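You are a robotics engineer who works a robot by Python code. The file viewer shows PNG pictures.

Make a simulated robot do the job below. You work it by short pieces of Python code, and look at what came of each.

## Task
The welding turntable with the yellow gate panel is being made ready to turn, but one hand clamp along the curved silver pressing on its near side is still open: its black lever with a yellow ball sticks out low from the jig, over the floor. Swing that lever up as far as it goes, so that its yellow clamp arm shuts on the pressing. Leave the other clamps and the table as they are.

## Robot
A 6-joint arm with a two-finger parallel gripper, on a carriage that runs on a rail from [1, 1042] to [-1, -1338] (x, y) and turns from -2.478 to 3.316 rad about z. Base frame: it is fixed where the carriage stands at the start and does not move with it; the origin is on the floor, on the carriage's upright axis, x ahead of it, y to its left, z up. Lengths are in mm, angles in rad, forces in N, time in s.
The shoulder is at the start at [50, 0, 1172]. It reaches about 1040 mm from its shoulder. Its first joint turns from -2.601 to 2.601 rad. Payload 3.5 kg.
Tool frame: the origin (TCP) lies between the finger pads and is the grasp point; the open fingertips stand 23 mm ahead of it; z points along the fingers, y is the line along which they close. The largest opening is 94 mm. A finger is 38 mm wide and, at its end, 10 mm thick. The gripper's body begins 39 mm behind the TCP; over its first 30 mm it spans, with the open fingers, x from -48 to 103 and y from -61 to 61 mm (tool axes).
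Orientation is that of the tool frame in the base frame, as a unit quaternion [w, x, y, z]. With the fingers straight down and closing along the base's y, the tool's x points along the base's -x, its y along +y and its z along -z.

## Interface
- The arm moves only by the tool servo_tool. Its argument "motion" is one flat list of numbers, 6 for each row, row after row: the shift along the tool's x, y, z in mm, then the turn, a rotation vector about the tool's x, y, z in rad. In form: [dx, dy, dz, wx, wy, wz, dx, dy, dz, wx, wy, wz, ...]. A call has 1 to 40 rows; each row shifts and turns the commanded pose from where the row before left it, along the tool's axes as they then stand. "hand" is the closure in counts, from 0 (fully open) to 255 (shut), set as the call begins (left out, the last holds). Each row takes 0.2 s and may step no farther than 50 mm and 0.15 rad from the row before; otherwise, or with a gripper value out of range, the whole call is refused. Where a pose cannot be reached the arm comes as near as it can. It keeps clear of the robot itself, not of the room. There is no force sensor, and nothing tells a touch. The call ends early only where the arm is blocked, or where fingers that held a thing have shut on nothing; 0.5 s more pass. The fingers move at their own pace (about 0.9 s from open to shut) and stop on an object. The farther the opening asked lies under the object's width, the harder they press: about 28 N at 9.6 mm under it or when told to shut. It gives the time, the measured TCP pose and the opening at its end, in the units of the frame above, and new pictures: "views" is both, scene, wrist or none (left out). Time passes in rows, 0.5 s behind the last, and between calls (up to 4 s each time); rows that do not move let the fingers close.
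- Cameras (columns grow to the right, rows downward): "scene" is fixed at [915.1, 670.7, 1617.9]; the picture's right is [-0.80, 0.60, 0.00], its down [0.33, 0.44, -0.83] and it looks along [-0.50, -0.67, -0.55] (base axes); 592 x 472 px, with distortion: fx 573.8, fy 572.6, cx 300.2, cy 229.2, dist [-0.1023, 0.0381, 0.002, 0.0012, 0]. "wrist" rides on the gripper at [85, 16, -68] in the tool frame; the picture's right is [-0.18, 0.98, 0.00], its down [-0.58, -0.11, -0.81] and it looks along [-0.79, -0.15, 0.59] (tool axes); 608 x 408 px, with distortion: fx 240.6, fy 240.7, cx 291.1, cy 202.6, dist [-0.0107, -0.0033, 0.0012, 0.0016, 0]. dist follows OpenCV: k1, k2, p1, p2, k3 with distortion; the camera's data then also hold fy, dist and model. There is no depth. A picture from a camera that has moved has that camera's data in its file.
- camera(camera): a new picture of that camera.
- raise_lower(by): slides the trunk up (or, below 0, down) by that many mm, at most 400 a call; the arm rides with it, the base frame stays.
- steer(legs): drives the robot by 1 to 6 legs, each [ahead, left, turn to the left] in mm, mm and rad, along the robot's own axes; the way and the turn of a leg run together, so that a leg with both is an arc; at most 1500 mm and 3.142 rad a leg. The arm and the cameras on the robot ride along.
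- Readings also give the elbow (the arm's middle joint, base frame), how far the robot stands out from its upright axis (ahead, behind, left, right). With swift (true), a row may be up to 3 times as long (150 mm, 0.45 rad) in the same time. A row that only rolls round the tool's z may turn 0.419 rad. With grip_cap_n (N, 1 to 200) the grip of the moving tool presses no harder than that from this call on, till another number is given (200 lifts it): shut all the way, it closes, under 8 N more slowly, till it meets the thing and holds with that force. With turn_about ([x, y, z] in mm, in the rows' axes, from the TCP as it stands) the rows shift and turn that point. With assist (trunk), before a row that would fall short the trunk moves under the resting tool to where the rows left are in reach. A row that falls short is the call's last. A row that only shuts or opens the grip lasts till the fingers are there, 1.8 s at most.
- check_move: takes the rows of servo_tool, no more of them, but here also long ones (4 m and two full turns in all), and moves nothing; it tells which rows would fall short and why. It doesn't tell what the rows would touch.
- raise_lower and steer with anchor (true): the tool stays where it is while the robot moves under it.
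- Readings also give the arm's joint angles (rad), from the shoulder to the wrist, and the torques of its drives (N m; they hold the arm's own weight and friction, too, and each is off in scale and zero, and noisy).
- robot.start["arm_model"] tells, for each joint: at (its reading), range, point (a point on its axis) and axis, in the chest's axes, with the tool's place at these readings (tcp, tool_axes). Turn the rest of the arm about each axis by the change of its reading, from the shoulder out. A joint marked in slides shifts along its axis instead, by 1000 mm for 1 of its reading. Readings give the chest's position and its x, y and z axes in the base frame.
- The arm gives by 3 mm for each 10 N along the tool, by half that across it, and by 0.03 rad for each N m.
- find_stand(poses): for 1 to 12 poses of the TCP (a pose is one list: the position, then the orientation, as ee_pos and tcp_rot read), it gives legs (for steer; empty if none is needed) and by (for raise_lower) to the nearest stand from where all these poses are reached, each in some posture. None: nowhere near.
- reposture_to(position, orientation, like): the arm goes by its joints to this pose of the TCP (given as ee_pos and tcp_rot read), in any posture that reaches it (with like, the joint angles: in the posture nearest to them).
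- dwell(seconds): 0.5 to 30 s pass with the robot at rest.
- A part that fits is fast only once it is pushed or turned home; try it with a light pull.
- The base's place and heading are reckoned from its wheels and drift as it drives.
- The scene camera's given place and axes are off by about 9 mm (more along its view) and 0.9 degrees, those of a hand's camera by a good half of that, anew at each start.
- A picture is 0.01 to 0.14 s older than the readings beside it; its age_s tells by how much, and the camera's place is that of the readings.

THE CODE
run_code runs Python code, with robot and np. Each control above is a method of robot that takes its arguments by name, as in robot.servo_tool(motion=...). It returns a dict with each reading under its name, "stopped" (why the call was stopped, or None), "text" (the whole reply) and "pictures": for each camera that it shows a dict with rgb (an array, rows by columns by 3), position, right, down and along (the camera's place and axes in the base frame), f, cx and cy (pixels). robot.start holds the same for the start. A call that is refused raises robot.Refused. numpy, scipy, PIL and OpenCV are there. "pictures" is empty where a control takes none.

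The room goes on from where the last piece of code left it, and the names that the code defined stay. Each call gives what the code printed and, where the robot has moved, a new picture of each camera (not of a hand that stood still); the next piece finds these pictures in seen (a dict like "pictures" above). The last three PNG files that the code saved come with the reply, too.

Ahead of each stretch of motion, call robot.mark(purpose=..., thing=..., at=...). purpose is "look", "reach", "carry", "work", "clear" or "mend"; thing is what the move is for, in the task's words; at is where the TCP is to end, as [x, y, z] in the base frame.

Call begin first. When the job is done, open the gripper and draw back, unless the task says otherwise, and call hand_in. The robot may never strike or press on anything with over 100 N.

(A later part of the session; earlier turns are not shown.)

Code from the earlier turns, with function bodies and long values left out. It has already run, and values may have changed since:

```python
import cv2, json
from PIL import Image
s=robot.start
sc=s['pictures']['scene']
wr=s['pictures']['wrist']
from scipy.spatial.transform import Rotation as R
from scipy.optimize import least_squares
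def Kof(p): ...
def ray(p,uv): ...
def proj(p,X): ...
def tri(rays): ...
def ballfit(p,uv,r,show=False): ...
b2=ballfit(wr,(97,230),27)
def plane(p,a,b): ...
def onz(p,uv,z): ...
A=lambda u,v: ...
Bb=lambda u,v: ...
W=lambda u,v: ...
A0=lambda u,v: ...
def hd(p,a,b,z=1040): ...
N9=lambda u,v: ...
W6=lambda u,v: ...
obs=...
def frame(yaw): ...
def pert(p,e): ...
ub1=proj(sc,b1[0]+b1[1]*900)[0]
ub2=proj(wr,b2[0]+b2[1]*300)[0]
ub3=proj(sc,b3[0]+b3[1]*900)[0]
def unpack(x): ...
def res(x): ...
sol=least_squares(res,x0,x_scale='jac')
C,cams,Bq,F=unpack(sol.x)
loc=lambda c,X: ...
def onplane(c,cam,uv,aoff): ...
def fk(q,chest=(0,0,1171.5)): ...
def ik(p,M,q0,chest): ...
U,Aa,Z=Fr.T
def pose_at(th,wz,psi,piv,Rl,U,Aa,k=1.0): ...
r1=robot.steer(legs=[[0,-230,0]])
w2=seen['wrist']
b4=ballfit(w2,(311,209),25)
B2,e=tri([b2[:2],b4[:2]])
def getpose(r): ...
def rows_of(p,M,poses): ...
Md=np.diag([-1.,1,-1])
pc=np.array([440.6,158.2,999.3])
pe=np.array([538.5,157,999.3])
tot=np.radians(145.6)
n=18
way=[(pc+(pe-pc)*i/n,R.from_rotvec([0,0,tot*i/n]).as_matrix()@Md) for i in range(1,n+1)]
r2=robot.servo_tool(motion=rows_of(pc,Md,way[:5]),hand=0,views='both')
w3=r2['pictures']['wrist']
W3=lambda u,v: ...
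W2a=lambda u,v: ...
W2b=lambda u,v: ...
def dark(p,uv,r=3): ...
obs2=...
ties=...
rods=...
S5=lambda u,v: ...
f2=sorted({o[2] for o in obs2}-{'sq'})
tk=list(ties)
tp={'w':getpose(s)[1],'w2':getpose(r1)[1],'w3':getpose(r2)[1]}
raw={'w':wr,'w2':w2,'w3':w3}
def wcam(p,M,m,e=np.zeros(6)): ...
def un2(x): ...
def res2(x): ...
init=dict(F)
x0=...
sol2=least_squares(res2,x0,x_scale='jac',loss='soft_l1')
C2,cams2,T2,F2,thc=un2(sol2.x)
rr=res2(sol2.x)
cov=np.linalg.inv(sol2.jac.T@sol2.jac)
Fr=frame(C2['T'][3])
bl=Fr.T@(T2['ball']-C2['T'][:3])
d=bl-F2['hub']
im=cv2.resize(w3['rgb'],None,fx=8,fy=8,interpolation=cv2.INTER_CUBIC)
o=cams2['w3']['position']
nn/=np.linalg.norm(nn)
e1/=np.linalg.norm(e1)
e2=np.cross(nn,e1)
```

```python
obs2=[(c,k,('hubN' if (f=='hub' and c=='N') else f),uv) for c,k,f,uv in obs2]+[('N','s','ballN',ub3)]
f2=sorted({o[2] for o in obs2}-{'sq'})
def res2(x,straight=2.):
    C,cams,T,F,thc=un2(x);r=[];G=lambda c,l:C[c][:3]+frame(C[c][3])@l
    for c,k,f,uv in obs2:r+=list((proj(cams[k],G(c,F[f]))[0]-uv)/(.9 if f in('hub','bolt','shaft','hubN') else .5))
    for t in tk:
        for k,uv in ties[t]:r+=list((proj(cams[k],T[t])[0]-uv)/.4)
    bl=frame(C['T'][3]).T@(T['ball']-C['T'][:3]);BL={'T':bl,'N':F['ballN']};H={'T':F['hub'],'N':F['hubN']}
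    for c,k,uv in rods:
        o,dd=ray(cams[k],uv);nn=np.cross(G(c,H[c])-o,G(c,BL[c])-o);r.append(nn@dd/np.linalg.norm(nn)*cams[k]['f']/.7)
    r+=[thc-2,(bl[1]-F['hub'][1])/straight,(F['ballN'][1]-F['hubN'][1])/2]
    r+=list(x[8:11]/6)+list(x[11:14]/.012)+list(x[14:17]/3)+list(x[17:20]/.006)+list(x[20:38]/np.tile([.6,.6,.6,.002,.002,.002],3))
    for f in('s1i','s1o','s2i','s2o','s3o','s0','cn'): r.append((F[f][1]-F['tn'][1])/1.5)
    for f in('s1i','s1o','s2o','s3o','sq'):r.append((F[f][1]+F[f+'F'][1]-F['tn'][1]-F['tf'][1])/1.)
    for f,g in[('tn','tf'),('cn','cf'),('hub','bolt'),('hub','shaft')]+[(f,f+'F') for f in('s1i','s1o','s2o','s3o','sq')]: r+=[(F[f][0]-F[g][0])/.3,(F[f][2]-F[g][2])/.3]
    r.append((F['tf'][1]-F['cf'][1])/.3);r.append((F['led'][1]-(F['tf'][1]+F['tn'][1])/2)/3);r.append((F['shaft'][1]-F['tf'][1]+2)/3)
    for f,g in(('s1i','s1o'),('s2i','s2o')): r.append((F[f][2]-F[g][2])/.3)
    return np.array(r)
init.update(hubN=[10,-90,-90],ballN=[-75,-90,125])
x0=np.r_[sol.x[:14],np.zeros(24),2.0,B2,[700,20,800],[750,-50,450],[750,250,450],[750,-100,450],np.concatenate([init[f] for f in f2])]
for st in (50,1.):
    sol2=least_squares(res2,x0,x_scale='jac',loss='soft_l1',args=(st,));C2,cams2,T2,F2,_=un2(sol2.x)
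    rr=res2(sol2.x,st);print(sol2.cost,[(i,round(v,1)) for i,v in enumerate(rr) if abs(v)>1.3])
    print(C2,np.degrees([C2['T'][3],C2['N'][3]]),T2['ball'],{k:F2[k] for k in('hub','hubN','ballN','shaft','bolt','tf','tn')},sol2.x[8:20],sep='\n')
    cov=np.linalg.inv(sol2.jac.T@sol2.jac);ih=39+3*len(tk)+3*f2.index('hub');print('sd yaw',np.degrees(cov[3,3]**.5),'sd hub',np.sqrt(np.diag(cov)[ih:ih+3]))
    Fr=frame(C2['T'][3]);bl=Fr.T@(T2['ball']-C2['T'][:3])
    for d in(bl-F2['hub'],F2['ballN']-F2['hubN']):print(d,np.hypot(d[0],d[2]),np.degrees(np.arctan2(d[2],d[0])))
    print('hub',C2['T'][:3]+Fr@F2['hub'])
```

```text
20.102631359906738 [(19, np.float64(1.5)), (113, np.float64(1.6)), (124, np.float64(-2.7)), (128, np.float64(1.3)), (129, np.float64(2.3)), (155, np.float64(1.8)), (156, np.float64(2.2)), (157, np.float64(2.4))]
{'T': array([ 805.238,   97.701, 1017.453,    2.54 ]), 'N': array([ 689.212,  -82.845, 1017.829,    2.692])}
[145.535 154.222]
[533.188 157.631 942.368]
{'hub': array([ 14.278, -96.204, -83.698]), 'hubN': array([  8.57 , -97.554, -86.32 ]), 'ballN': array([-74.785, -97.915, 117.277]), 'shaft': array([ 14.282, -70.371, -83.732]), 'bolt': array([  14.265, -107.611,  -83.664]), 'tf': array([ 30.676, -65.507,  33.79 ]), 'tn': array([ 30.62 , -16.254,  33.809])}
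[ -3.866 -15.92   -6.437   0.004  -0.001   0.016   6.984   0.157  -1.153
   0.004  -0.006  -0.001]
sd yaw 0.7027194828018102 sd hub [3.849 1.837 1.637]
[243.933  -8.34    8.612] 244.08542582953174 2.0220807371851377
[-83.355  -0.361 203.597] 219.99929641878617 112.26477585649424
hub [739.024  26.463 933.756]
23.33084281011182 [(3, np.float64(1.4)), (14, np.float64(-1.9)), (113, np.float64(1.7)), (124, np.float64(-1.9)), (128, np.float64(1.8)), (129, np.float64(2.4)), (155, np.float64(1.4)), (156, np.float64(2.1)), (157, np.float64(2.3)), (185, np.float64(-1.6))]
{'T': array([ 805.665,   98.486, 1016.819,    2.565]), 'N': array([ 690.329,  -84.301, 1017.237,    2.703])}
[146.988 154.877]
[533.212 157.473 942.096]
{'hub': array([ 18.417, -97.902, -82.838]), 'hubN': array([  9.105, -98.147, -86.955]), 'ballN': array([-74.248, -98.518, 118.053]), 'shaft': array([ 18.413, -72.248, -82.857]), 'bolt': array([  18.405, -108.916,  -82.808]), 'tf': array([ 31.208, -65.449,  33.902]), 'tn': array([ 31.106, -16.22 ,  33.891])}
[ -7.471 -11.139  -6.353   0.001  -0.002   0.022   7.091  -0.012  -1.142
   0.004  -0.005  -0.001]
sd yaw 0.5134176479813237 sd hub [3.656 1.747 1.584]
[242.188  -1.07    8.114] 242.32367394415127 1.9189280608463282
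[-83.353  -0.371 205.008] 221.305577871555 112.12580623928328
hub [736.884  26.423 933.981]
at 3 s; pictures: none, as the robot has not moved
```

```python
pc,Mc=way[4];pe=np.array([534.5,157.4,999.3]);a0=tot*5/18;a1=np.radians(146.7);n=13
way2=[(pc+(pe-pc)*i/n,R.from_rotvec([0,0,a0+(a1-a0)*i/n]).as_matrix()@Md) for i in range(1,n+1)]
robot.mark(purpose='reach',thing='yellow ball of the open clamp lever',at=[534,157,942])
r3=robot.servo_tool(motion=rows_of(pc,Mc,way2),views='both');print(r3['text']);pc,Mc=way2[-1]
w4=r3['pictures']['wrist'];s4=r3['pictures']['scene']
```

```text
clock: 6.4
ee_pos: [534.9, 156.4, 1000.0]
tcp_rot: [-0.002, 0.958, -0.286, 0.0]
grip_width: 94.0
joint angles: [-0.674, 0.0, 0.11, 0.11, 0.002, -1.569, -1.888]
joint torques: [0.49, -0.04, -0.58, -0.06, -0.05, -0.05, 0.04]
elbow: [455.7, 91.7, 1173.3]
joints allow a turn about the tool's z of: [4.887, -1.047]
trunk travel left (down, up): [-697.0, 273.0]
robot x, y, heading: [-0.5, -233.0, 0.004]
stands out: [625.0, 287.0, 1484.0, 1316.0]
chest position: [-1.1, -232.9, 1171.8]
chest axes: [[1.0, 0.0017, -0.0001], [-0.0017, 1.0, 0.0], [0.0001, 0.0, 1.0]]
at 6 s; pictures: scene, wrist
```

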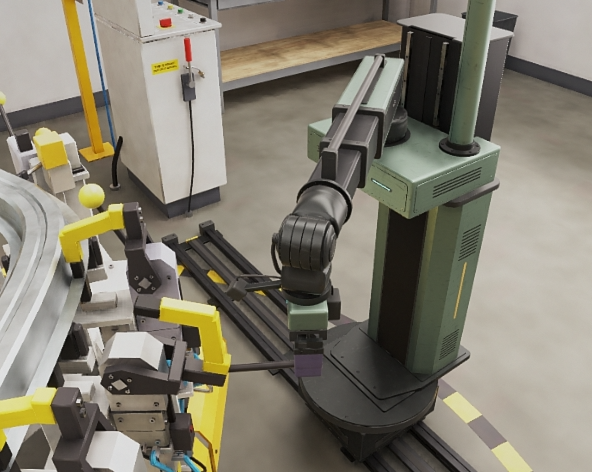

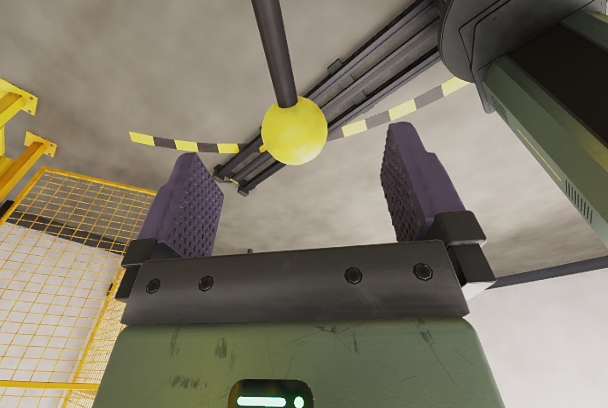

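```python
from scipy.ndimage import map_coordinates
def balledge(p,X,rad=20.5,skip=()):
    rgb=p['rgb'].astype(float);y=(rgb[...,0]+rgb[...,1])/2
    o=np.array(p['position']);nn=X-o;L=np.linalg.norm(nn);nn/=L;e1=np.cross(nn,Z);e1/=np.linalg.norm(e1);e2=np.cross(nn,e1);D=[]
    for t in np.arange(0,6.28,.08):
        rs=np.linspace(rad-5,rad+5,61);uv=proj(p,X+rs[:,None]*(np.cos(t)*e1+np.sin(t)*e2))
        v=map_coordinates(y,[uv[:,1],uv[:,0]],order=3);g=-np.gradient(v);i=g.argmax()
        if v[max(i-8,0)]-v[min(i+8,60)]>35:D.append(ray(p,uv[i])[1])
    D=np.array(D);f=lambda x:(np.arccos(np.clip(D@((nn+x[0]*e1+x[1]*e2)/np.sqrt(1+x[0]**2+x[1]**2)),-1,1))-x[2])*p['f']
    q=least_squares(f,[0,0,rad/L],loss='cauchy',f_scale=.3);n=nn+q.x[0]*e1+q.x[1]*e2;n/=np.linalg.norm(n)
    return o,n,q.x[2],proj(p,o+n*L)[0],np.median(abs(q.fun))
o,d=ray(w4,(294.5,130));b5=balledge(w4,o+d*152);print(b5)
be={'w4':b5}
for k,p_,uv,L in(('w',wr,ub2,330),('w2',w2,(311,209),225),('w3',w3,(254.5,184.3),200),('s',sc,ub1,930)):
    o,d=ray(p_,uv);be[k]=balledge(p_,o+d*L);print(k,be[k][2:],uv)
ties['ball']=[(k,be[k][3]) for k in('s','w','w2','w4')]+[('w3',(254.6,184.4))]
g=w4['rgb'].astype(float).mean(2);rc=[]
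for v in (4,30,60,85):
    u0=int(265+v*.22);row=g[v-1:v+2,u0-24:u0+25].mean(0);gr=np.gradient(row)
    i=gr[:16].argmin();j=33+gr[33:].argmax();sub=lambda i:i+(gr[i-1]-gr[i+1])/(2*(gr[i-1]-2*gr[i]+gr[i+1]))
    rc.append((u0-24+(sub(i)+sub(j))/2,v));print(v,sub(j)-sub(i),rc[-1])
rods=rods[:10]+[('T','w4',q) for q in rc]
raw['w4']=w4;tp['w4']=getpose(r3)[1]
def un2(x):
    C={'T':x[:4],'N':x[4:8]};cams={'s':pert(sc,x[8:14])}
    for i,k in enumerate(raw):cams[k]=wcam(raw[k],tp[k],x[14:20],x[20+6*i:26+6*i] if i<3 else x[-6:])
    T={k:x[39+3*i:42+3*i] for i,k in enumerate(tk)};o=39+3*len(tk)
    F={'sq':np.zeros(3)};F.update({f:x[o+3*i:o+3+3*i] for i,f in enumerate(f2)})
    return C,cams,T,F,x[38]
def res3(x,st):
    C,cams,T,F,_=un2(x);rad=np.array([np.linalg.norm(T['ball']-cams[k]['position'])*np.sin(be[k][2]) for k in('w','w2','w4')])
    return np.r_[res2(x,st),x[-6:]/[.6,.6,.6,.002,.002,.002],(rad-rad.mean())/.2]
x0=np.r_[sol2.x,np.zeros(6)]
for st in (50,1.):
    sol3=least_squares(res3,x0,x_scale='jac',loss='soft_l1',args=(st,));C2,cams2,T2,F2,_=un2(sol3.x)
    rr=res3(sol3.x,st);print(sol3.cost,[(i,round(float(v),1)) for i,v in enumerate(rr) if abs(v)>1.3])
    print(C2,np.degrees([C2['T'][3],C2['N'][3]]),T2['ball'],{k:F2[k] for k in('hub','hubN','ballN','shaft','bolt','tf','tn')},sol3.x[8:20],sep='\n')
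    cov=np.linalg.inv(sol3.jac.T@sol3.jac);print('sd yaw',np.degrees(cov[3,3]**.5),'sd hub',np.sqrt(np.diag(cov)[ih:ih+3]))
    Fr=frame(C2['T'][3]);bl=Fr.T@(T2['ball']-C2['T'][:3])
    for d in(bl-F2['hub'],F2['ballN']-F2['hubN']):print(d,np.hypot(d[0],d[2]),np.degrees(np.arctan2(d[2],d[0])))
    print('hub',C2['T'][:3]+Fr@F2['hub'],[np.linalg.norm(T2['ball']-cams2[k]['position'])*np.sin(be[k][2]) for k in('w','w2','w4','s')])
```

```text
(array([ 596.9,   96.4, 1068.1]), array([-0.443,  0.412, -0.796]), np.float64(0.13160458970181454), array([293.84 , 131.399]), np.float64(0.13617969259840165))
w (np.float64(0.06313493808970164), array([ 98.095, 229.452]), np.float64(0.12254047974848475)) [ 98.458 229.326]
w2 (np.float64(0.09386438819355267), array([310.193, 208.51 ]), np.float64(0.19096593997600492)) (311, 209)
w3 (np.float64(0.106764040075681), array([254.652, 184.208]), np.float64(0.25013649106566205)) (254.5, 184.3)
s (np.float64(0.02322442967905516), array([307.652, 362.329]), np.float64(0.09425038788200217)) [307.584 362.68 ]
4 27.59827341905012 (np.float64(265.5505930202047), 4)
30 25.67570302540267 (np.float64(271.36260931679175), 30)
60 23.758378012406446 (np.float64(278.0587256857399), 60)
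85 21.995043583182508 (np.float64(283.665322245106), 85)
20.447808726756193 [(19, 1.5), (115, 1.4), (130, -2.7), (135, 2.5), (161, 1.8), (162, 2.2), (163, 2.4)]
{'T': array([ 804.196,   97.894, 1017.281,    2.539]), 'N': array([ 687.994,  -82.366, 1017.665,    2.691])}
[145.487 154.19 ]
[531.974 157.982 942.652]
{'hub': array([ 13.434, -95.958, -84.047]), 'hubN': array([  8.631, -97.606, -86.249]), 'ballN': array([-74.735, -97.964, 117.192]), 'shaft': array([ 13.438, -70.026, -84.081]), 'bolt': array([  13.419, -107.341,  -84.011]), 'tf': array([ 30.666, -65.521,  33.769]), 'tn': array([ 30.607, -16.259,  33.791])}
[ -4.02  -16.285  -6.656   0.004  -0.      0.014   7.645   0.697  -1.224
   0.004  -0.005  -0.001]
sd yaw 0.6935449381537652 sd hub [3.599 1.726 1.533]
[244.922  -8.767   9.419] 245.1029473203623 2.202305196127153
[-83.366  -0.358 203.441] 219.85941622616264 112.2828711497969
hub [738.758  26.436 933.234] [np.float64(20.99716198430748), np.float64(21.09608013432052), np.float64(20.955078876541055), np.float64(21.24789837355489)]
24.127096442455834 [(3, 1.4), (14, -2.0), (115, 1.5), (130, -1.8), (134, 1.8), (135, 2.6), (161, 1.3), (162, 2.1), (163, 2.3), (166, -1.3), (191, -1.4)]
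{'T': array([ 804.767,   98.947, 1016.661,    2.567]), 'N': array([ 689.245,  -83.814, 1017.034,    2.703])}
[147.068 154.889]
[531.991 157.997 942.372]
{'hub': array([ 17.168, -97.49 , -83.399]), 'hubN': array([  9.203, -98.247, -86.951]), 'ballN': array([-74.179, -98.617, 118.067]), 'shaft': array([ 17.165, -71.763, -83.418]), 'bolt': array([  17.156, -108.555,  -83.369]), 'tf': array([ 31.24 , -65.47 ,  33.895]), 'tn': array([ 31.135, -16.222,  33.886])}
[ -7.735 -10.851  -6.266   0.001  -0.002   0.021   7.718   0.708  -1.184
   0.004  -0.004  -0.001]
sd yaw 0.5141640998180333 sd hub [3.551 1.689 1.518]
[243.879  -1.241   9.111] 244.04942595714041 2.1394111960473317
[-83.381  -0.37  205.019] 221.3257555977897 112.1316306161117
hub [737.358  26.456 933.262] [np.float64(21.00691953502074), np.float64(21.121766518955834), np.float64(20.98470269725189), np.float64(21.292131252630426)]
at 6 s; pictures: none, as the robot has not moved
```

```python
robot.mark(purpose='reach',thing='yellow ball of the open clamp lever',at=[534,157,941])
r4=robot.raise_lower(by=-59);print(r4['text'])
mount=sol3.x[14:20];scn=cams2['s']
def ball_in_tool(r,p):
    P,M=getpose(r);q=wcam(p,M,mount);X=P.copy()
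    for _ in range(3):
        o,n,ang,uv,e=balledge(q,X,21);X=o+n*21/np.sin(ang)
    ot=M.T@(o-P);nt=M.T@n
    return X,M.T@(X-P),uv,ang,e
rc4=robot.camera(camera='wrist');print(rc4.keys());print(ball_in_tool(r4,rc4['pictures']['wrist']))
```

```text
clock: 7.4
ee_pos: [534.8, 155.9, 939.9]
tcp_rot: [-0.002, 0.958, -0.288, 0.001]
grip_width: 94.0
joint angles: [-0.674, 0.0, 0.11, 0.11, 0.0, -1.567, -1.883]
joint torques: [0.23, -0.02, -0.23, 0.19, 0.0, 0.01, 0.01]
elbow: [455.6, 94.8, 1112.4]
trunk travel left (down, up): [-638.0, 332.0]
robot x, y, heading: [-0.5, -233.0, 0.004]
stands out: [625.0, 287.0, 1484.0, 1316.0]
chest position: [0.6, -232.1, 1112.6]
chest axes: [[1.0, 0.0017, -0.0001], [-0.0017, 1.0, -0.0001], [0.0001, 0.0001, 1.0]]
dict_keys(['stopped', 'text', 'taken', 'pictures'])
(array([535.205, 153.759, 948.231]), array([ 1.525,  1.526, -8.336]), array([296.389, 210.948]), np.float64(0.19153531723028366), np.float64(2.436290031671106))
at 7 s; pictures: scene, wrist
```

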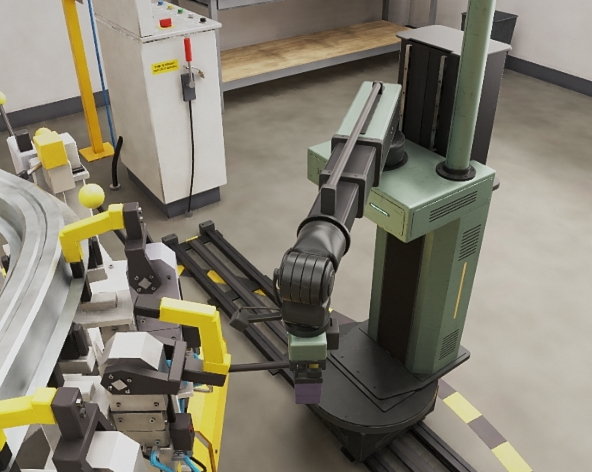

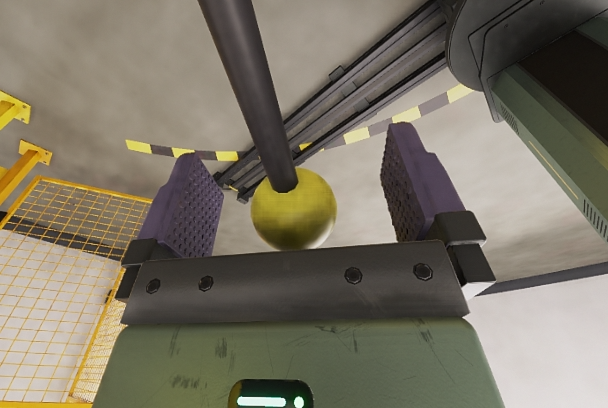

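```python
def ball_in_tool(r,p,save=None):
    P,M=getpose(r);q=wcam(p,M,mount);rgb=p['rgb'].astype(float)
    ch=(np.minimum(rgb[...,0],rgb[...,1])-rgb[...,2])/(rgb[...,1]+15)
    m=(ch>.3).astype(np.uint8);m[:, :215]=0;m[:,385:]=0;m[:100]=0;m[300:]=0
    m=cv2.morphologyEx(m,cv2.MORPH_OPEN,np.ones((5,5),np.uint8))
    c=max(cv2.findContours(m,cv2.RETR_EXTERNAL,cv2.CHAIN_APPROX_NONE)[0],key=cv2.contourArea)
    (cx,cy),rr=cv2.minEnclosingCircle(c);D=np.array([ray(q,v)[1] for v in c[:,0].astype(float)])
    f=lambda x:(np.arccos(D@ray(q,x[:2])[1])*q['f']-x[2])
    z=least_squares(f,[cx,cy,rr-1],loss='cauchy',f_scale=.5);o,n=ray(q,z.x[:2]);X=o+n*21/np.sin((z.x[2]+.5)/q['f'])
    if save:
        im=cv2.resize(p['rgb'],None,fx=4,fy=4,interpolation=cv2.INTER_CUBIC);cv2.circle(im,tuple(int((v+.5)*4) for v in z.x[:2]),int(4*q['f']*np.tan((z.x[2]+.5)/q['f'])),(255,0,0),1);Image.fromarray(im[300:1200,600:1800]).save(save)
    return X,M.T@(X-P),z.x
print(ball_in_tool(r4,rc4['pictures']['wrist'],'a.png'), proj(wcam(rc4['pictures']['wrist'],getpose(r4)[1],mount),T2['ball']))
B0=np.array([532,158,942.5]);yaw=np.radians(147.0);U,Aa,Z=frame(yaw).T;Rl=248;th0=np.radians(2.2)
piv=B0-Rl*(np.cos(th0)*U+np.sin(th0)*Z);print(piv)
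def swing_pose(th,gam,wz,c,piv,Rl,U,Aa):
    rad=np.cos(th)*U+np.sin(th)*Z;t=-np.sin(th)*U+np.cos(th)*Z;b=piv+Rl*rad
    y=-(np.cos(gam)*Aa-np.sin(gam)*t);e2=Z-y*(y@Z);e2/=np.linalg.norm(e2);e1=np.cross(e2,y);e1*=np.sign(e1@U)
    def mk(ph):
        z=-(np.cos(ph)*e1+np.sin(ph)*e2);return np.array([np.cross(y,z),y,z]).T
    v=np.array([0,0,-172.])-c;L=np.hypot(v[0],v[2]);off=np.arctan2(v[0],-v[2])
    ph=np.arcsin(np.clip((wz-b[2]-v[1]*y[2])/(L*e2[2]),-1,1))-off;M=mk(ph)
    return b-M@c,M,np.degrees(ph)
def box(x,y,z,st=6):
    g=np.meshgrid(*[np.linspace(a,b,max(2,int((b-a)/st)+1)) for a,b in(x,y,z)]);return np.stack([v.ravel() for v in g],1)
from scipy.spatial import cKDTree
def hand(w): return {'fing':np.r_[box((-19,19),(w/2,w/2+14),(-39,23)),box((-19,19),(-w/2-14,-w/2),(-39,23))],'body':box((-27,27),(-58,58),(-100,-39)),'motor':box((-48,-25),(-22,22),(-90,-39)),'cam':box((20,118),(-5,38),(-105,-52)),'wrist':box((-50,50),(-50,50),(-215,-100),10)}
def armpts(al):
    yoke=box((-22,25),(-81,0),(-20,82),4);post=box((-22,10),(-53,-28),(80,132),4);yl=box((-135,-20),(-53,-28),(-25,0),4);yl[:,2]+=130+(yl[:,0]+20)*.33
    P=np.r_[yoke,post,yl];return np.c_[P[:,0]*np.cos(al)+P[:,2]*np.sin(al),P[:,1],-P[:,0]*np.sin(al)+P[:,2]*np.cos(al)]
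toW=lambda c,P:C2[c][:3]+P@frame(C2[c][3]).T
trT=cKDTree(toW('T',np.concatenate([armpts(a) for a in np.radians(np.arange(0,101,5))])));trN=cKDTree(toW('N',np.r_[armpts(0),box((-28,52),(-65,-16),(-60,34),4)]))
def clear(p,M,w=42): return {k:(round(trT.query(p+v@M.T)[0].min()),round(trN.query(p+v@M.T)[0].min())) for k,v in hand(w).items()}
gamf=lambda th:np.radians(22)*(lambda t:t*t*(3-2*t))(np.clip((np.degrees(th)-35)/45,0,1))
wz=1112.4+48;q=np.array(r4['joint angles'])
for th in [13.5,16,20,30,40,50,60,70,80,90,100,112,120]:
    p,M,ph=swing_pose(np.radians(th),gamf(np.radians(th)),wz,np.array([-3,0,-2.]),piv,Rl,U,Aa);q,e=ik(p,M,q,(0,-231,wz));print(th,p.round(),round(ph),q[[0,2,4,5,6]],round(e,1),clear(p,M))
```

```text
(array([530.78 , 160.184, 941.51 ]), array([-5.715, -1.365, -1.608]), array([292.888, 208.301,  41.682])) [[294.432 207.   ]]
[739.837  23.029 932.98 ]
13.5 [540. 153. 989.] 85 [-0.689  0.109 -0.09  -1.542 -1.876] 0.0 {'fing': (101, 211), 'body': (95, 199), 'motor': (148, 261), 'cam': (42, 137), 'wrist': (90, 192)}
16 [ 543.  151. 1001.] 68 [-0.759  0.103 -0.369 -1.484 -1.791] 0.0 {'fing': (92, 204), 'body': (106, 208), 'motor': (154, 267), 'cam': (55, 156), 'wrist': (120, 221)}
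20 [ 547.  148. 1018.] 56 [-0.803  0.1   -0.585 -1.464 -1.731] 0.0 {'fing': (81, 198), 'body': (113, 212), 'motor': (154, 266), 'cam': (71, 175), 'wrist': (141, 242)}
30 [ 563.  138. 1058.] 36 [-0.842  0.098 -0.929 -1.448 -1.662] 0.0 {'fing': (67, 182), 'body': (120, 216), 'motor': (143, 254), 'cam': (105, 211), 'wrist': (163, 268)}
40 [ 583.  125. 1094.] 23 [-0.836  0.098 -1.172 -1.42  -1.645] 0.0 {'fing': (54, 171), 'body': (111, 214), 'motor': (124, 234), 'cam': (123, 230), 'wrist': (166, 273)}
50 [ 608.  109. 1125.] 12 [-0.798  0.095 -1.36  -1.317 -1.69 ] 0.0 {'fing': (33, 153), 'body': (95, 190), 'motor': (100, 207), 'cam': (114, 217), 'wrist': (156, 246)}
60 [ 638.   90. 1151.] 3 [-0.733  0.088 -1.508 -1.121 -1.71 ] 0.0 {'fing': (10, 128), 'body': (67, 155), 'motor': (70, 172), 'cam': (95, 191), 'wrist': (126, 200)}
70 [ 671.   69. 1169.] -3 [-0.647  0.085 -1.635 -0.902 -1.643] 0.0 {'fing': (6, 117), 'body': (35, 115), 'motor': (45, 133), 'cam': (83, 162), 'wrist': (90, 154)}
80 [ 705.   46. 1180.] -7 [-0.566  0.089 -1.74  -0.763 -1.513] 0.0 {'fing': (4, 108), 'body': (8, 87), 'motor': (40, 106), 'cam': (74, 136), 'wrist': (56, 109)}
90 [ 741.   23. 1184.] -8 [-0.5    0.099 -1.787 -0.703 -1.405] 0.0 {'fing': (3, 97), 'body': (5, 71), 'motor': (37, 91), 'cam': (67, 112), 'wrist': (33, 73)}
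100 [ 778.   -1. 1180.] -7 [-0.442  0.11  -1.763 -0.655 -1.352] 0.0 {'fing': (3, 91), 'body': (3, 54), 'motor': (29, 78), 'cam': (64, 93), 'wrist': (30, 50)}
112 [ 820.  -28. 1166.] -2 [-0.38   0.124 -1.628 -0.603 -1.383] 0.0 {'fing': (5, 89), 'body': (2, 43), 'motor': (22, 73), 'cam': (63, 77), 'wrist': (22, 35)}
120 [ 846.  -46. 1151.] 3 [-0.343  0.134 -1.466 -0.574 -1.47 ] 0.0 {'fing': (7, 90), 'body': (1, 38), 'motor': (22, 71), 'cam': (63, 71), 'wrist': (15, 28)}
at 7 s; pictures: a.png
```

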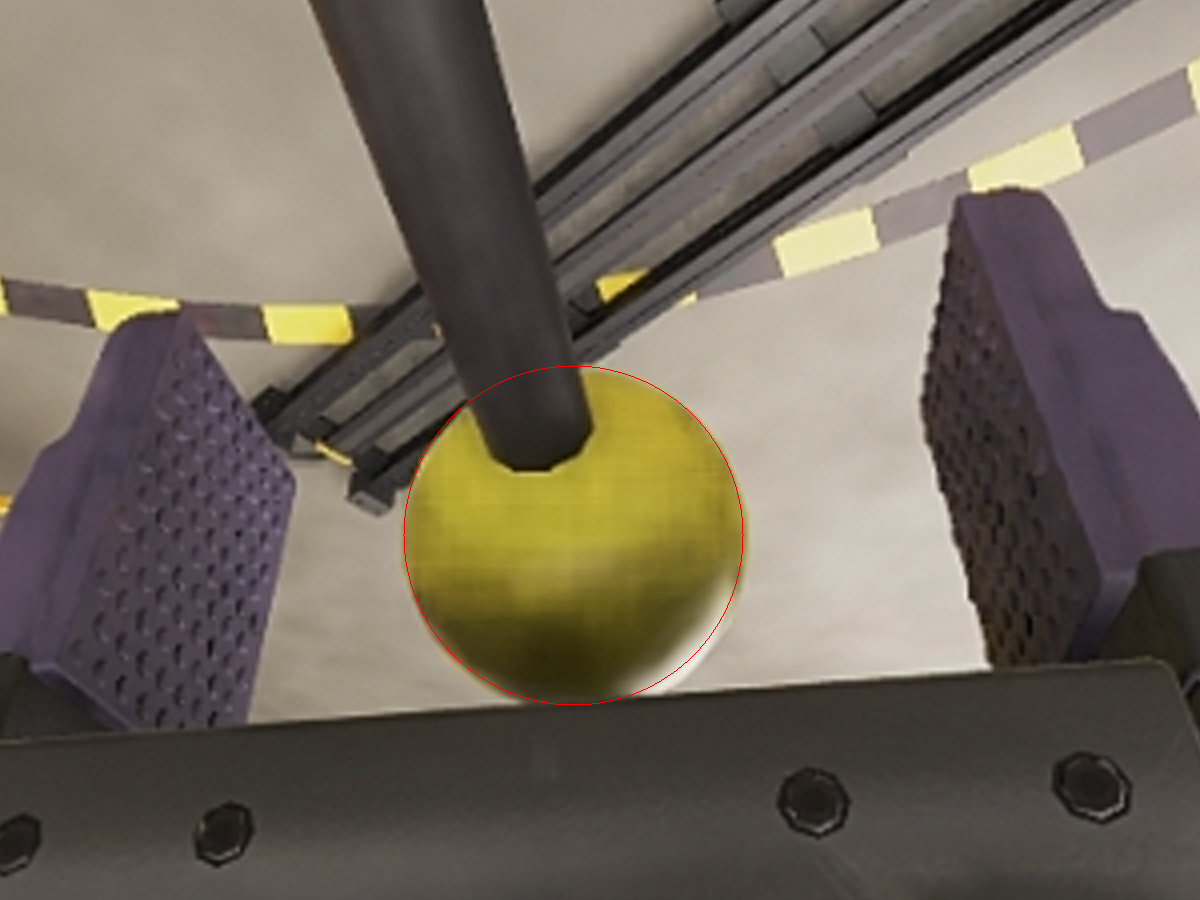

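```python
pc=pc+[0,0,-59]
robot.mark(purpose='work',thing='black lever with the yellow ball of the open clamp',at=[537,156,988])
r5=robot.servo_tool(motion=[0,0,0,0,0,0],hand=255,views='wrist');print(r5['text']);print(ball_in_tool(r5,r5['pictures']['wrist']))
if 36<r5['grip_width']<45:
    r5b=robot.servo_tool(motion=[3,0,0,0,0,0]);pc=pc+Mc@[3,0,0];print(r5b['ee_pos'],r5b['joint torques'])
    r6=robot.raise_lower(by=48);pc=pc+[0,0,48];print(r6['text'])
    w6=robot.camera(camera='wrist')['pictures']['wrist'];print(ball_in_tool(r6,w6,'a.png'),pc)
```

```text
clock: 9.1
ee_pos: [534.7, 157.5, 940.6]
tcp_rot: [-0.002, 0.958, -0.288, 0.001]
grip_width: 41.6
joint angles: [-0.675, 0.0, 0.11, 0.11, 0.0, -1.567, -1.881]
joint torques: [0.3, -0.06, 0.54, -0.04, 0.0, 0.05, 0.0]
elbow: [455.9, 94.4, 1113.4]
joints allow a turn about the tool's z of: [4.887, -1.047]
trunk travel left (down, up): [-638.0, 332.0]
robot x, y, heading: [-0.5, -233.0, 0.004]
stands out: [625.0, 287.0, 1484.0, 1316.0]
chest position: [-0.1, -233.2, 1113.2]
chest axes: [[1.0, 0.0017, 0.0], [-0.0017, 1.0, 0.0], [0.0, 0.0, 1.0]]
(array([528.181, 161.573, 937.754]), array([-7.686,  0.209,  2.839]), array([292.9  , 205.193,  40.16 ]))
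[534.7, 157.5, 940.6] [5.44, -0.07, 4.14, 4.43, -1.3, 0.57, -0.07]
clock: 10.6
ee_pos: [539.8, 151.8, 993.5]
tcp_rot: [-0.002, 0.958, -0.288, 0.002]
grip_width: 41.6
joint angles: [-0.667, 0.0, 0.112, 0.112, -0.002, -1.566, -1.89]
joint torques: [-7.28, -0.05, -2.85, -3.28, 1.93, -0.4, 0.05]
elbow: [461.3, 90.5, 1164.8]
trunk travel left (down, up): [-686.0, 284.0]
robot x, y, heading: [-0.5, -233.1, 0.004]
stands out: [631.0, 287.0, 1484.0, 1316.0]
chest position: [2.3, -231.1, 1166.2]
chest axes: [[1.0, 0.0011, -0.001], [-0.0011, 1.0, 0.0005], [0.001, -0.0005, 1.0]]
(array([534.908, 156.679, 989.718]), array([-6.781, -1.354,  3.771]), array([292.631, 204.403,  40.385])) [537.007 155.753 988.3  ]
at 11 s; pictures: scene, wrist, a.png
```

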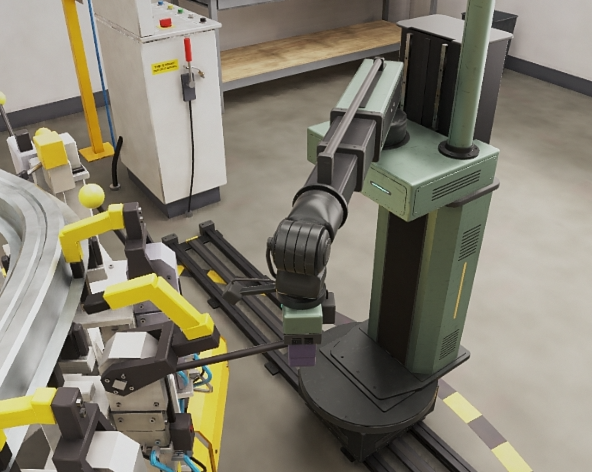

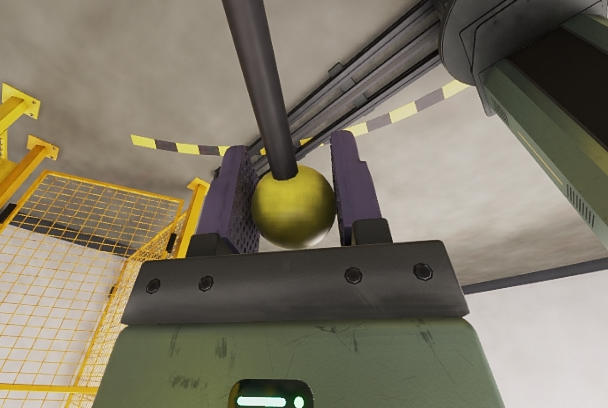

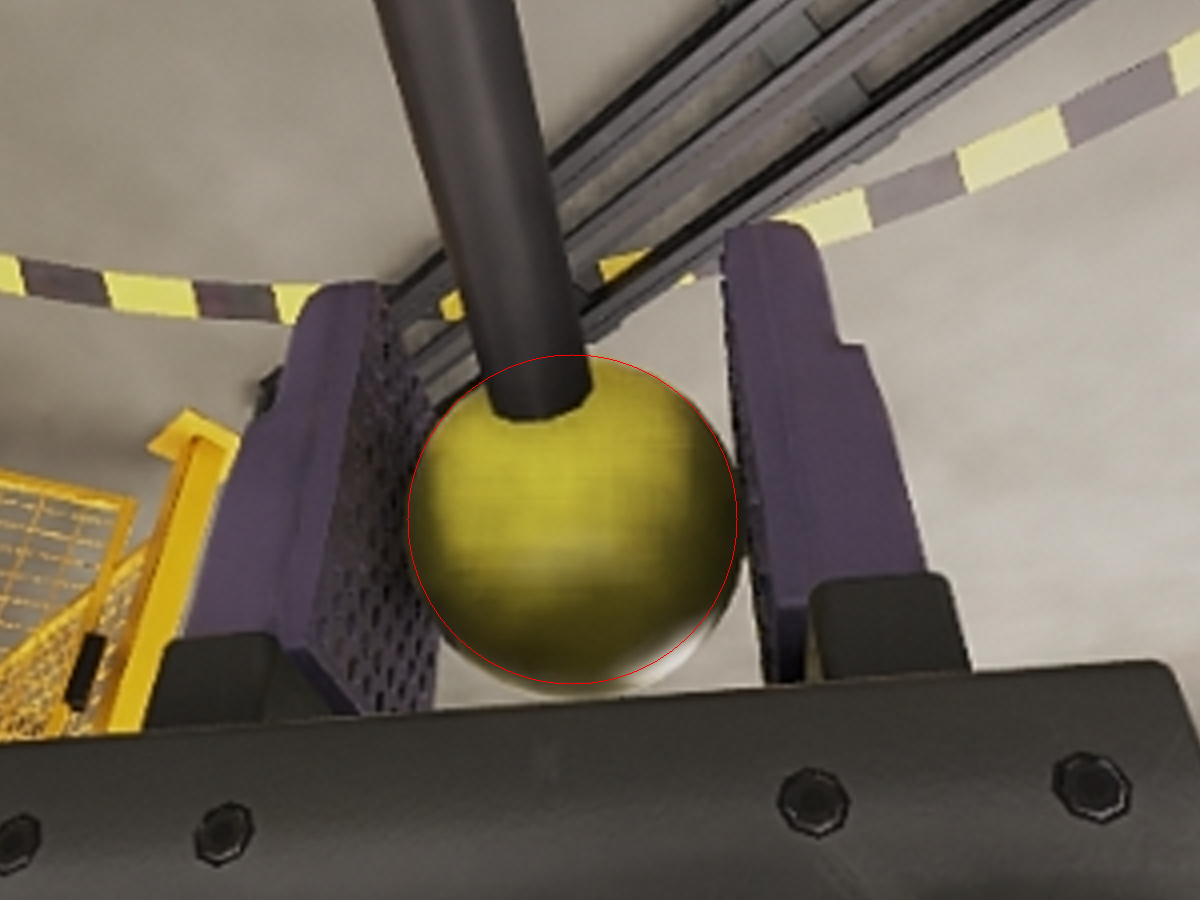

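```python
print(w6['position'],seen['wrist']['position'],r5['pictures']['wrist']['position'])
r7=robot.dwell(seconds=0.5);print(r7['text'])
def ball_in_tool(r,p,save=None,init=(294,206,42.5)):
    P,M=getpose(r);q=wcam(p,M,mount);rgb=cv2.GaussianBlur(np.sqrt(p['rgb'].astype(float)),(0,0),.7)
    x=np.array(init,float)
    for win in(6,3):
        pts=[];rs=np.linspace(x[2]-win,x[2]+win,49)
        for t in np.arange(0,6.28,.05):
            uv=x[:2]+rs[:,None]*[np.cos(t),np.sin(t)];v=np.stack([map_coordinates(rgb[...,k],[uv[:,1],uv[:,0]],order=1) for k in range(3)],1)
            g=np.linalg.norm(v[6:]-v[:-6],axis=1);i=g.argmax()
            if 0<i<len(g)-1:pts.append(uv[i+3])
        D=np.array([ray(q,v)[1] for v in pts]);x=least_squares(lambda x:np.tan(np.arccos(D@ray(q,x[:2])[1]))*q['f']-x[2],x,loss='cauchy',f_scale=.4).x
    o,n=ray(q,x[:2]);X=o+n*21/np.sin(np.arctan(x[2]/q['f']))
    if save:
        im=cv2.resize(p['rgb'],None,fx=4,fy=4,interpolation=cv2.INTER_CUBIC);cv2.circle(im,tuple(int((v+.5)*4) for v in x[:2]),int(4*x[2]),(255,0,0),1);Image.fromarray(im[300:1200,600:1800]).save(save)
    return X,M.T@(X-P),x
print(ball_in_tool(r4,rc4['pictures']['wrist']));print(ball_in_tool(r5,r5['pictures']['wrist']));print(ball_in_tool(r7,seen['wrist'],'a.png'))
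def force(r):
    q=np.array(r['joint angles']);t=np.array(r['joint torques']);p0,M0=fk(q);J=[]
    for i in(0,2,3,4,5):
        d=np.zeros(7);d[i]=1e-4;J.append((fk(q+d)[0]-p0)/1e-4/1000)
    return np.linalg.lstsq(np.array(J),t[[0,2,3,4,5]],rcond=.02)[0]
print(force(r5b),force(r6),force(r7))
s7=seen['scene'];Image.fromarray(s7['rgb']).crop((60,250,340,430)).resize((1400,900),Image.BICUBIC).save('b.png')
```

```text
[ 601.7   91.7 1060.9] [ 601.7   91.7 1060.9] [ 595.8   96.1 1008.8]
clock: 11.1
ee_pos: [539.8, 151.8, 993.6]
tcp_rot: [-0.002, 0.958, -0.288, 0.002]
grip_width: 41.6
joint angles: [-0.665, 0.0, 0.11, 0.11, -0.002, -1.566, -1.89]
joint torques: [-6.64, -0.02, -1.39, -1.47, 2.0, -0.32, 0.02]
elbow: [461.3, 90.5, 1164.8]
trunk travel left (down, up): [-686.0, 284.0]
robot x, y, heading: [-0.5, -233.0, 0.004]
stands out: [631.0, 287.0, 1484.0, 1316.0]
chest position: [2.5, -230.9, 1166.4]
chest axes: [[1.0, 0.0016, -0.0012], [-0.0016, 1.0, 0.0003], [0.0012, -0.0003, 1.0]]
(array([530.722, 160.099, 941.933]), array([-5.716, -1.263, -2.032]), array([293.092, 208.982,  42.713]))
(array([530.768, 158.872, 941.612]), array([-4.036,  1.019, -1.02 ]), array([293.234, 207.178,  42.919]))
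(array([536.816, 154.409, 993.16 ]), array([-3.929, -0.529,  0.432]), array([293.263, 206.573,  42.845]))
[ 8.751 -4.113 -0.001] [-9.588  7.241 -0.002] [-7.77   7.582 -0.001]
at 11 s; pictures: scene, wrist, a.png, b.png
```

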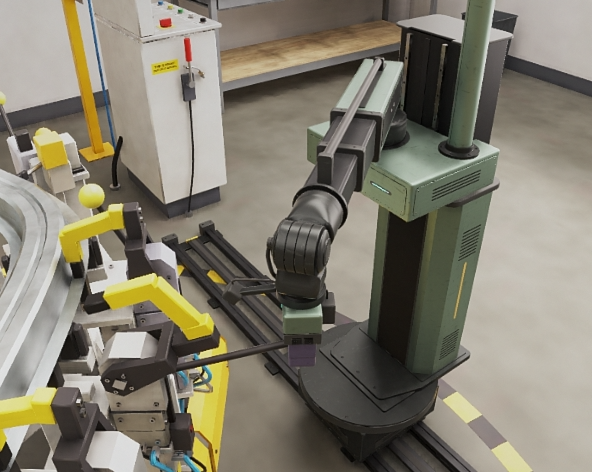

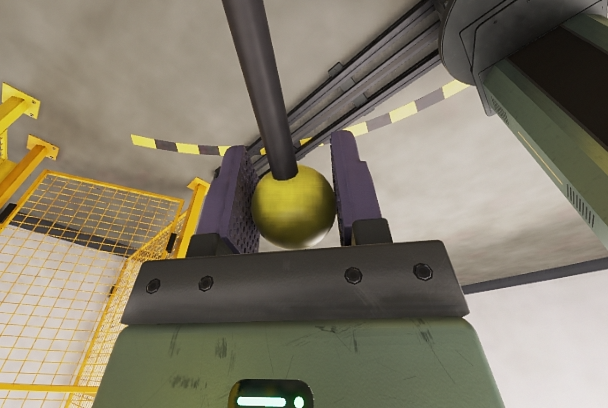

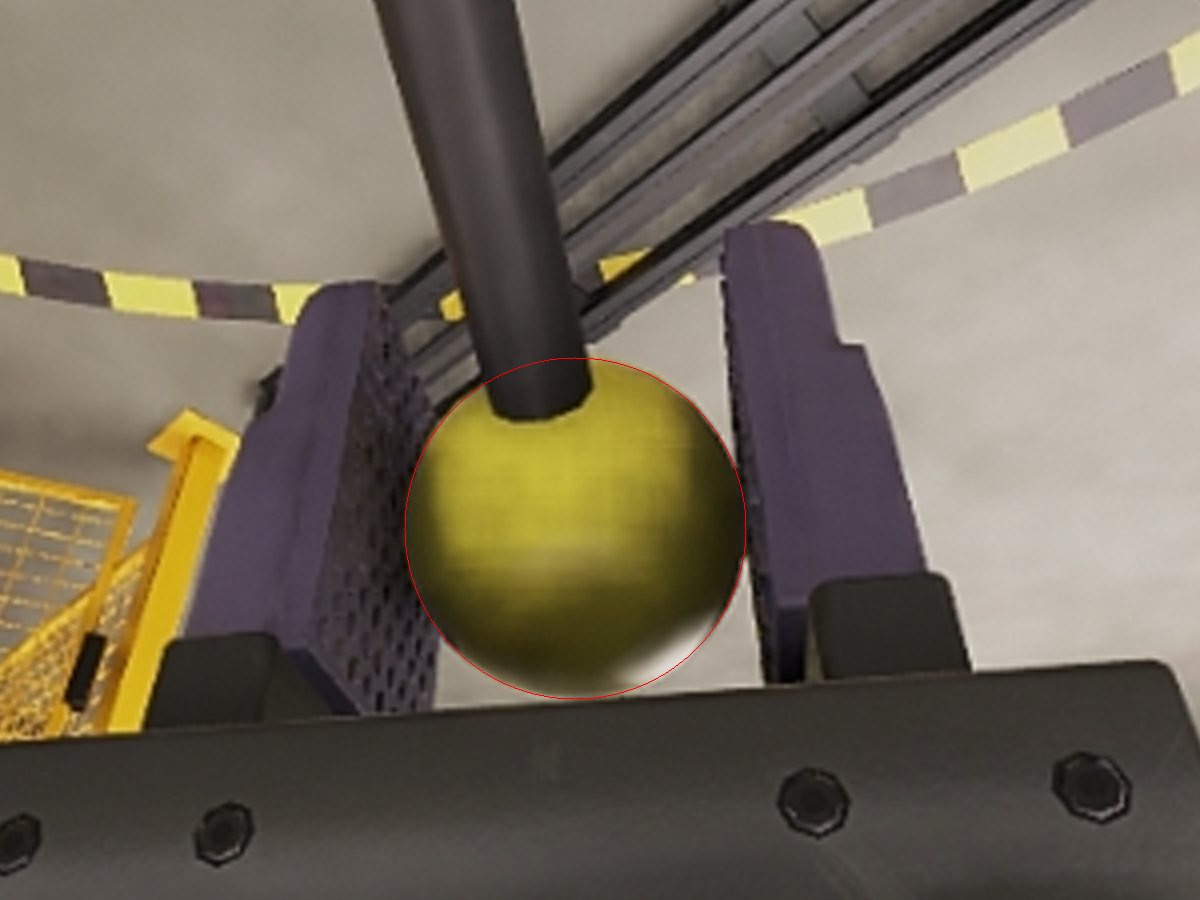

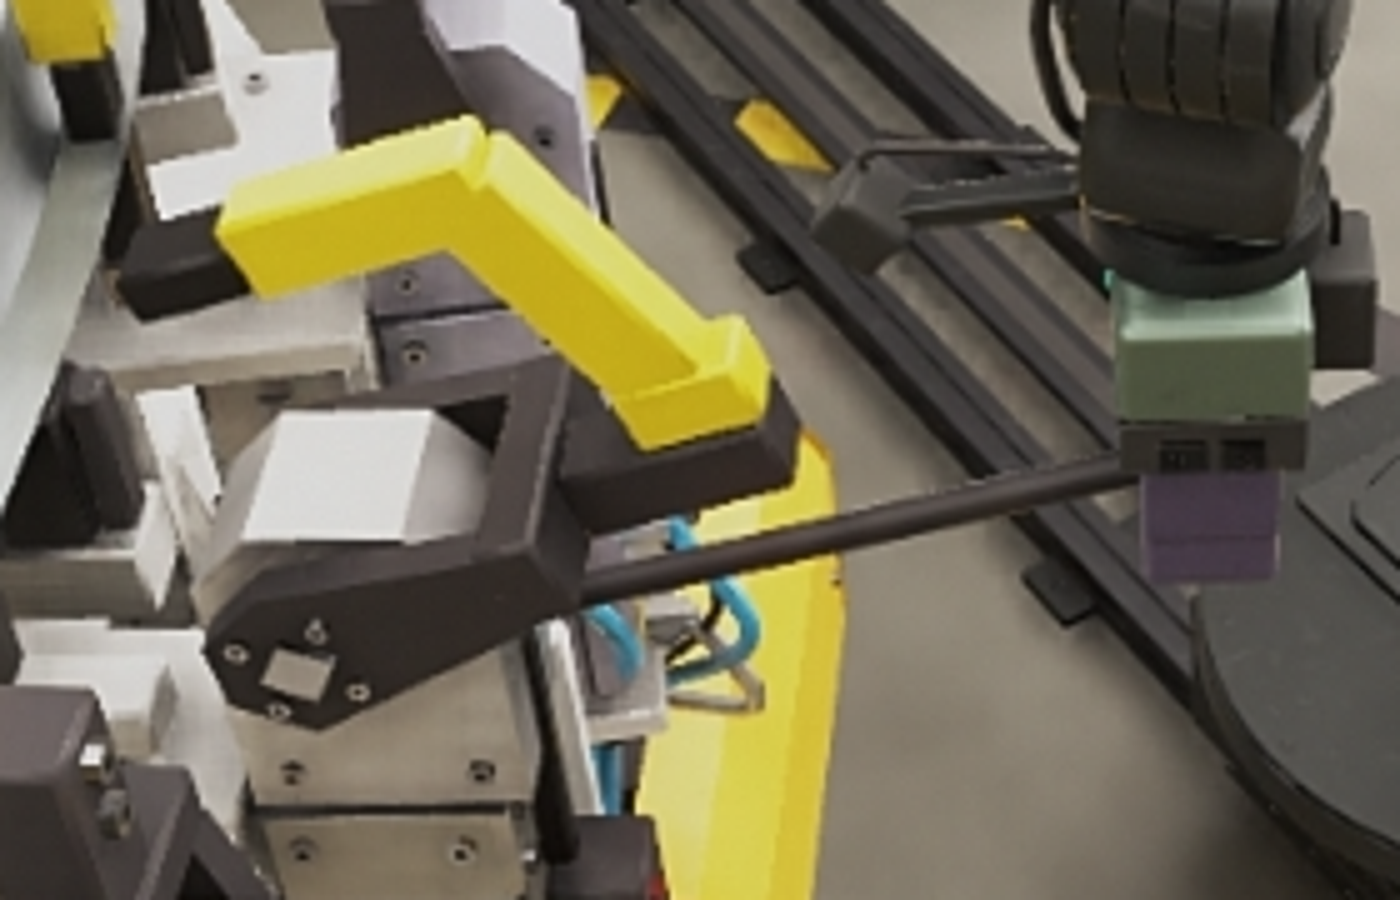

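```python
c=np.array([-3.5,0,0.]);pc=np.array([537.2,155.3,991.0]);wz=pc[2]+172
def path(p,M,tha,thb,wz,c,piv,Rl,U,Aa,gamf,dp=18,dr=.115):
    ths=np.radians(tha+(thb-tha)*np.linspace(0,1,1500)**2);ps=[swing_pose(t,gamf(t),wz,c,piv,Rl,U,Aa)[:2] for t in ths]
    S=[0]
    for (a,Ma),(b,Mb) in zip(ps[:-1],ps[1:]):S.append(S[-1]+((np.linalg.norm(b-a)/dp)**4+(R.from_matrix(Ma.T@Mb).magnitude()/dr)**4)**.25)
    n=int(np.ceil(S[-1]));idx=[min(np.searchsorted(S,S[-1]*i/n),len(S)-1) for i in range(1,n+1)]
    return [ps[i] for i in idx],np.degrees(ths[idx])
tha=np.degrees(np.arcsin((pc[2]-piv[2])/Rl))
pl,ths=path(pc,Mc,tha,65,wz,c,piv,Rl,U,Aa,gamf);mo=rows_of(pc,Mc,pl);print(ths,np.array(mo).reshape(-1,6))
ck=robot.check_move(motion=mo);print(ck['text'])
if 'every row' in ck['text']:
    robot.mark(purpose='work',thing='black lever with the yellow ball of the open clamp',at=[float(v) for v in pl[-1][0]])
    r8=robot.servo_tool(motion=mo,views='both');print(r8['text']);pc,Mc=pl[-1];print(pc,R.from_matrix(Mc.T@getpose(r8)[1]).as_rotvec(),force(r8))
    print(ball_in_tool(r8,r8['pictures']['wrist'],'a.png'))
    Image.fromarray(r8['pictures']['scene']['rgb']).crop((0,170,340,430)).resize((1360,1040),Image.BICUBIC).save('b.png')
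```

```text
[13.865 14.689 15.994 17.746 19.94  22.478 25.339 28.484 31.796 35.305
 38.88  42.572 46.24  49.953 53.684 57.469 61.226 65.   ] [[ 4.675  0.543 -1.934  0.     0.15  -0.005]
 [ 1.366  0.    -3.67   0.     0.11  -0.   ]
 [ 2.821 -0.    -5.262  0.     0.109  0.   ]
 [ 4.648 -0.    -6.349 -0.     0.108 -0.   ]
 [ 6.83  -0.    -6.953  0.     0.107  0.   ]
 [ 8.94   0.    -6.714 -0.     0.103 -0.   ]
 [11.041 -0.    -5.92  -0.     0.1   -0.   ]
 [12.933  0.    -4.543  0.     0.097  0.   ]
 [14.134  0.    -2.611  0.     0.091  0.   ]
 [15.171 -0.    -0.454  0.     0.088 -0.   ]
 [15.31  -0.026  1.869  0.002  0.081 -0.008]
 [15.324  0.062  4.211  0.008  0.077 -0.019]
 [14.445  0.369  6.301  0.016  0.07  -0.026]
 [13.58   0.861  8.289  0.026  0.066 -0.03 ]
 [12.37   1.5   10.021  0.035  0.062 -0.028]
 [11.071  2.265 11.631  0.043  0.059 -0.023]
 [ 9.377  3.045 12.724  0.047  0.054 -0.015]
 [ 7.74   3.851 13.677  0.048  0.049 -0.006]]
every row is in reach
clock: 15.2
ee_pos: [649.6, 79.9, 1162.9]
tcp_rot: [0.151, 0.705, -0.075, 0.689]
grip_width: 41.7
joint angles: [-0.698, 0.0, 0.086, 0.086, -1.564, -1.021, -1.686]
joint torques: [1.7, -0.03, 2.47, 2.48, -0.38, 0.19, -0.29]
elbow: [409.8, 70.0, 1162.3]
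joints allow a turn about the tool's z of: [4.712, -1.222]
trunk travel left (down, up): [-686.0, 284.0]
robot x, y, heading: [-0.5, -233.0, 0.004]
stands out: [682.0, 287.0, 1484.0, 1317.0]
chest position: [-0.7, -232.4, 1162.5]
chest axes: [[1.0, 0.0018, 0.0008], [-0.0018, 1.0, 0.0], [-0.0008, 0.0, 1.0]]
[ 652.101   80.495 1161.219] [-0.004  0.005  0.009] [ 3.891 -0.778  2.572]
(array([ 648.29 ,   81.373, 1154.195]), array([-8.553, -1.931, -1.664]), array([294.279, 210.855,  41.78 ]))
at 15 s; pictures: scene, wrist, a.png, b.png
```

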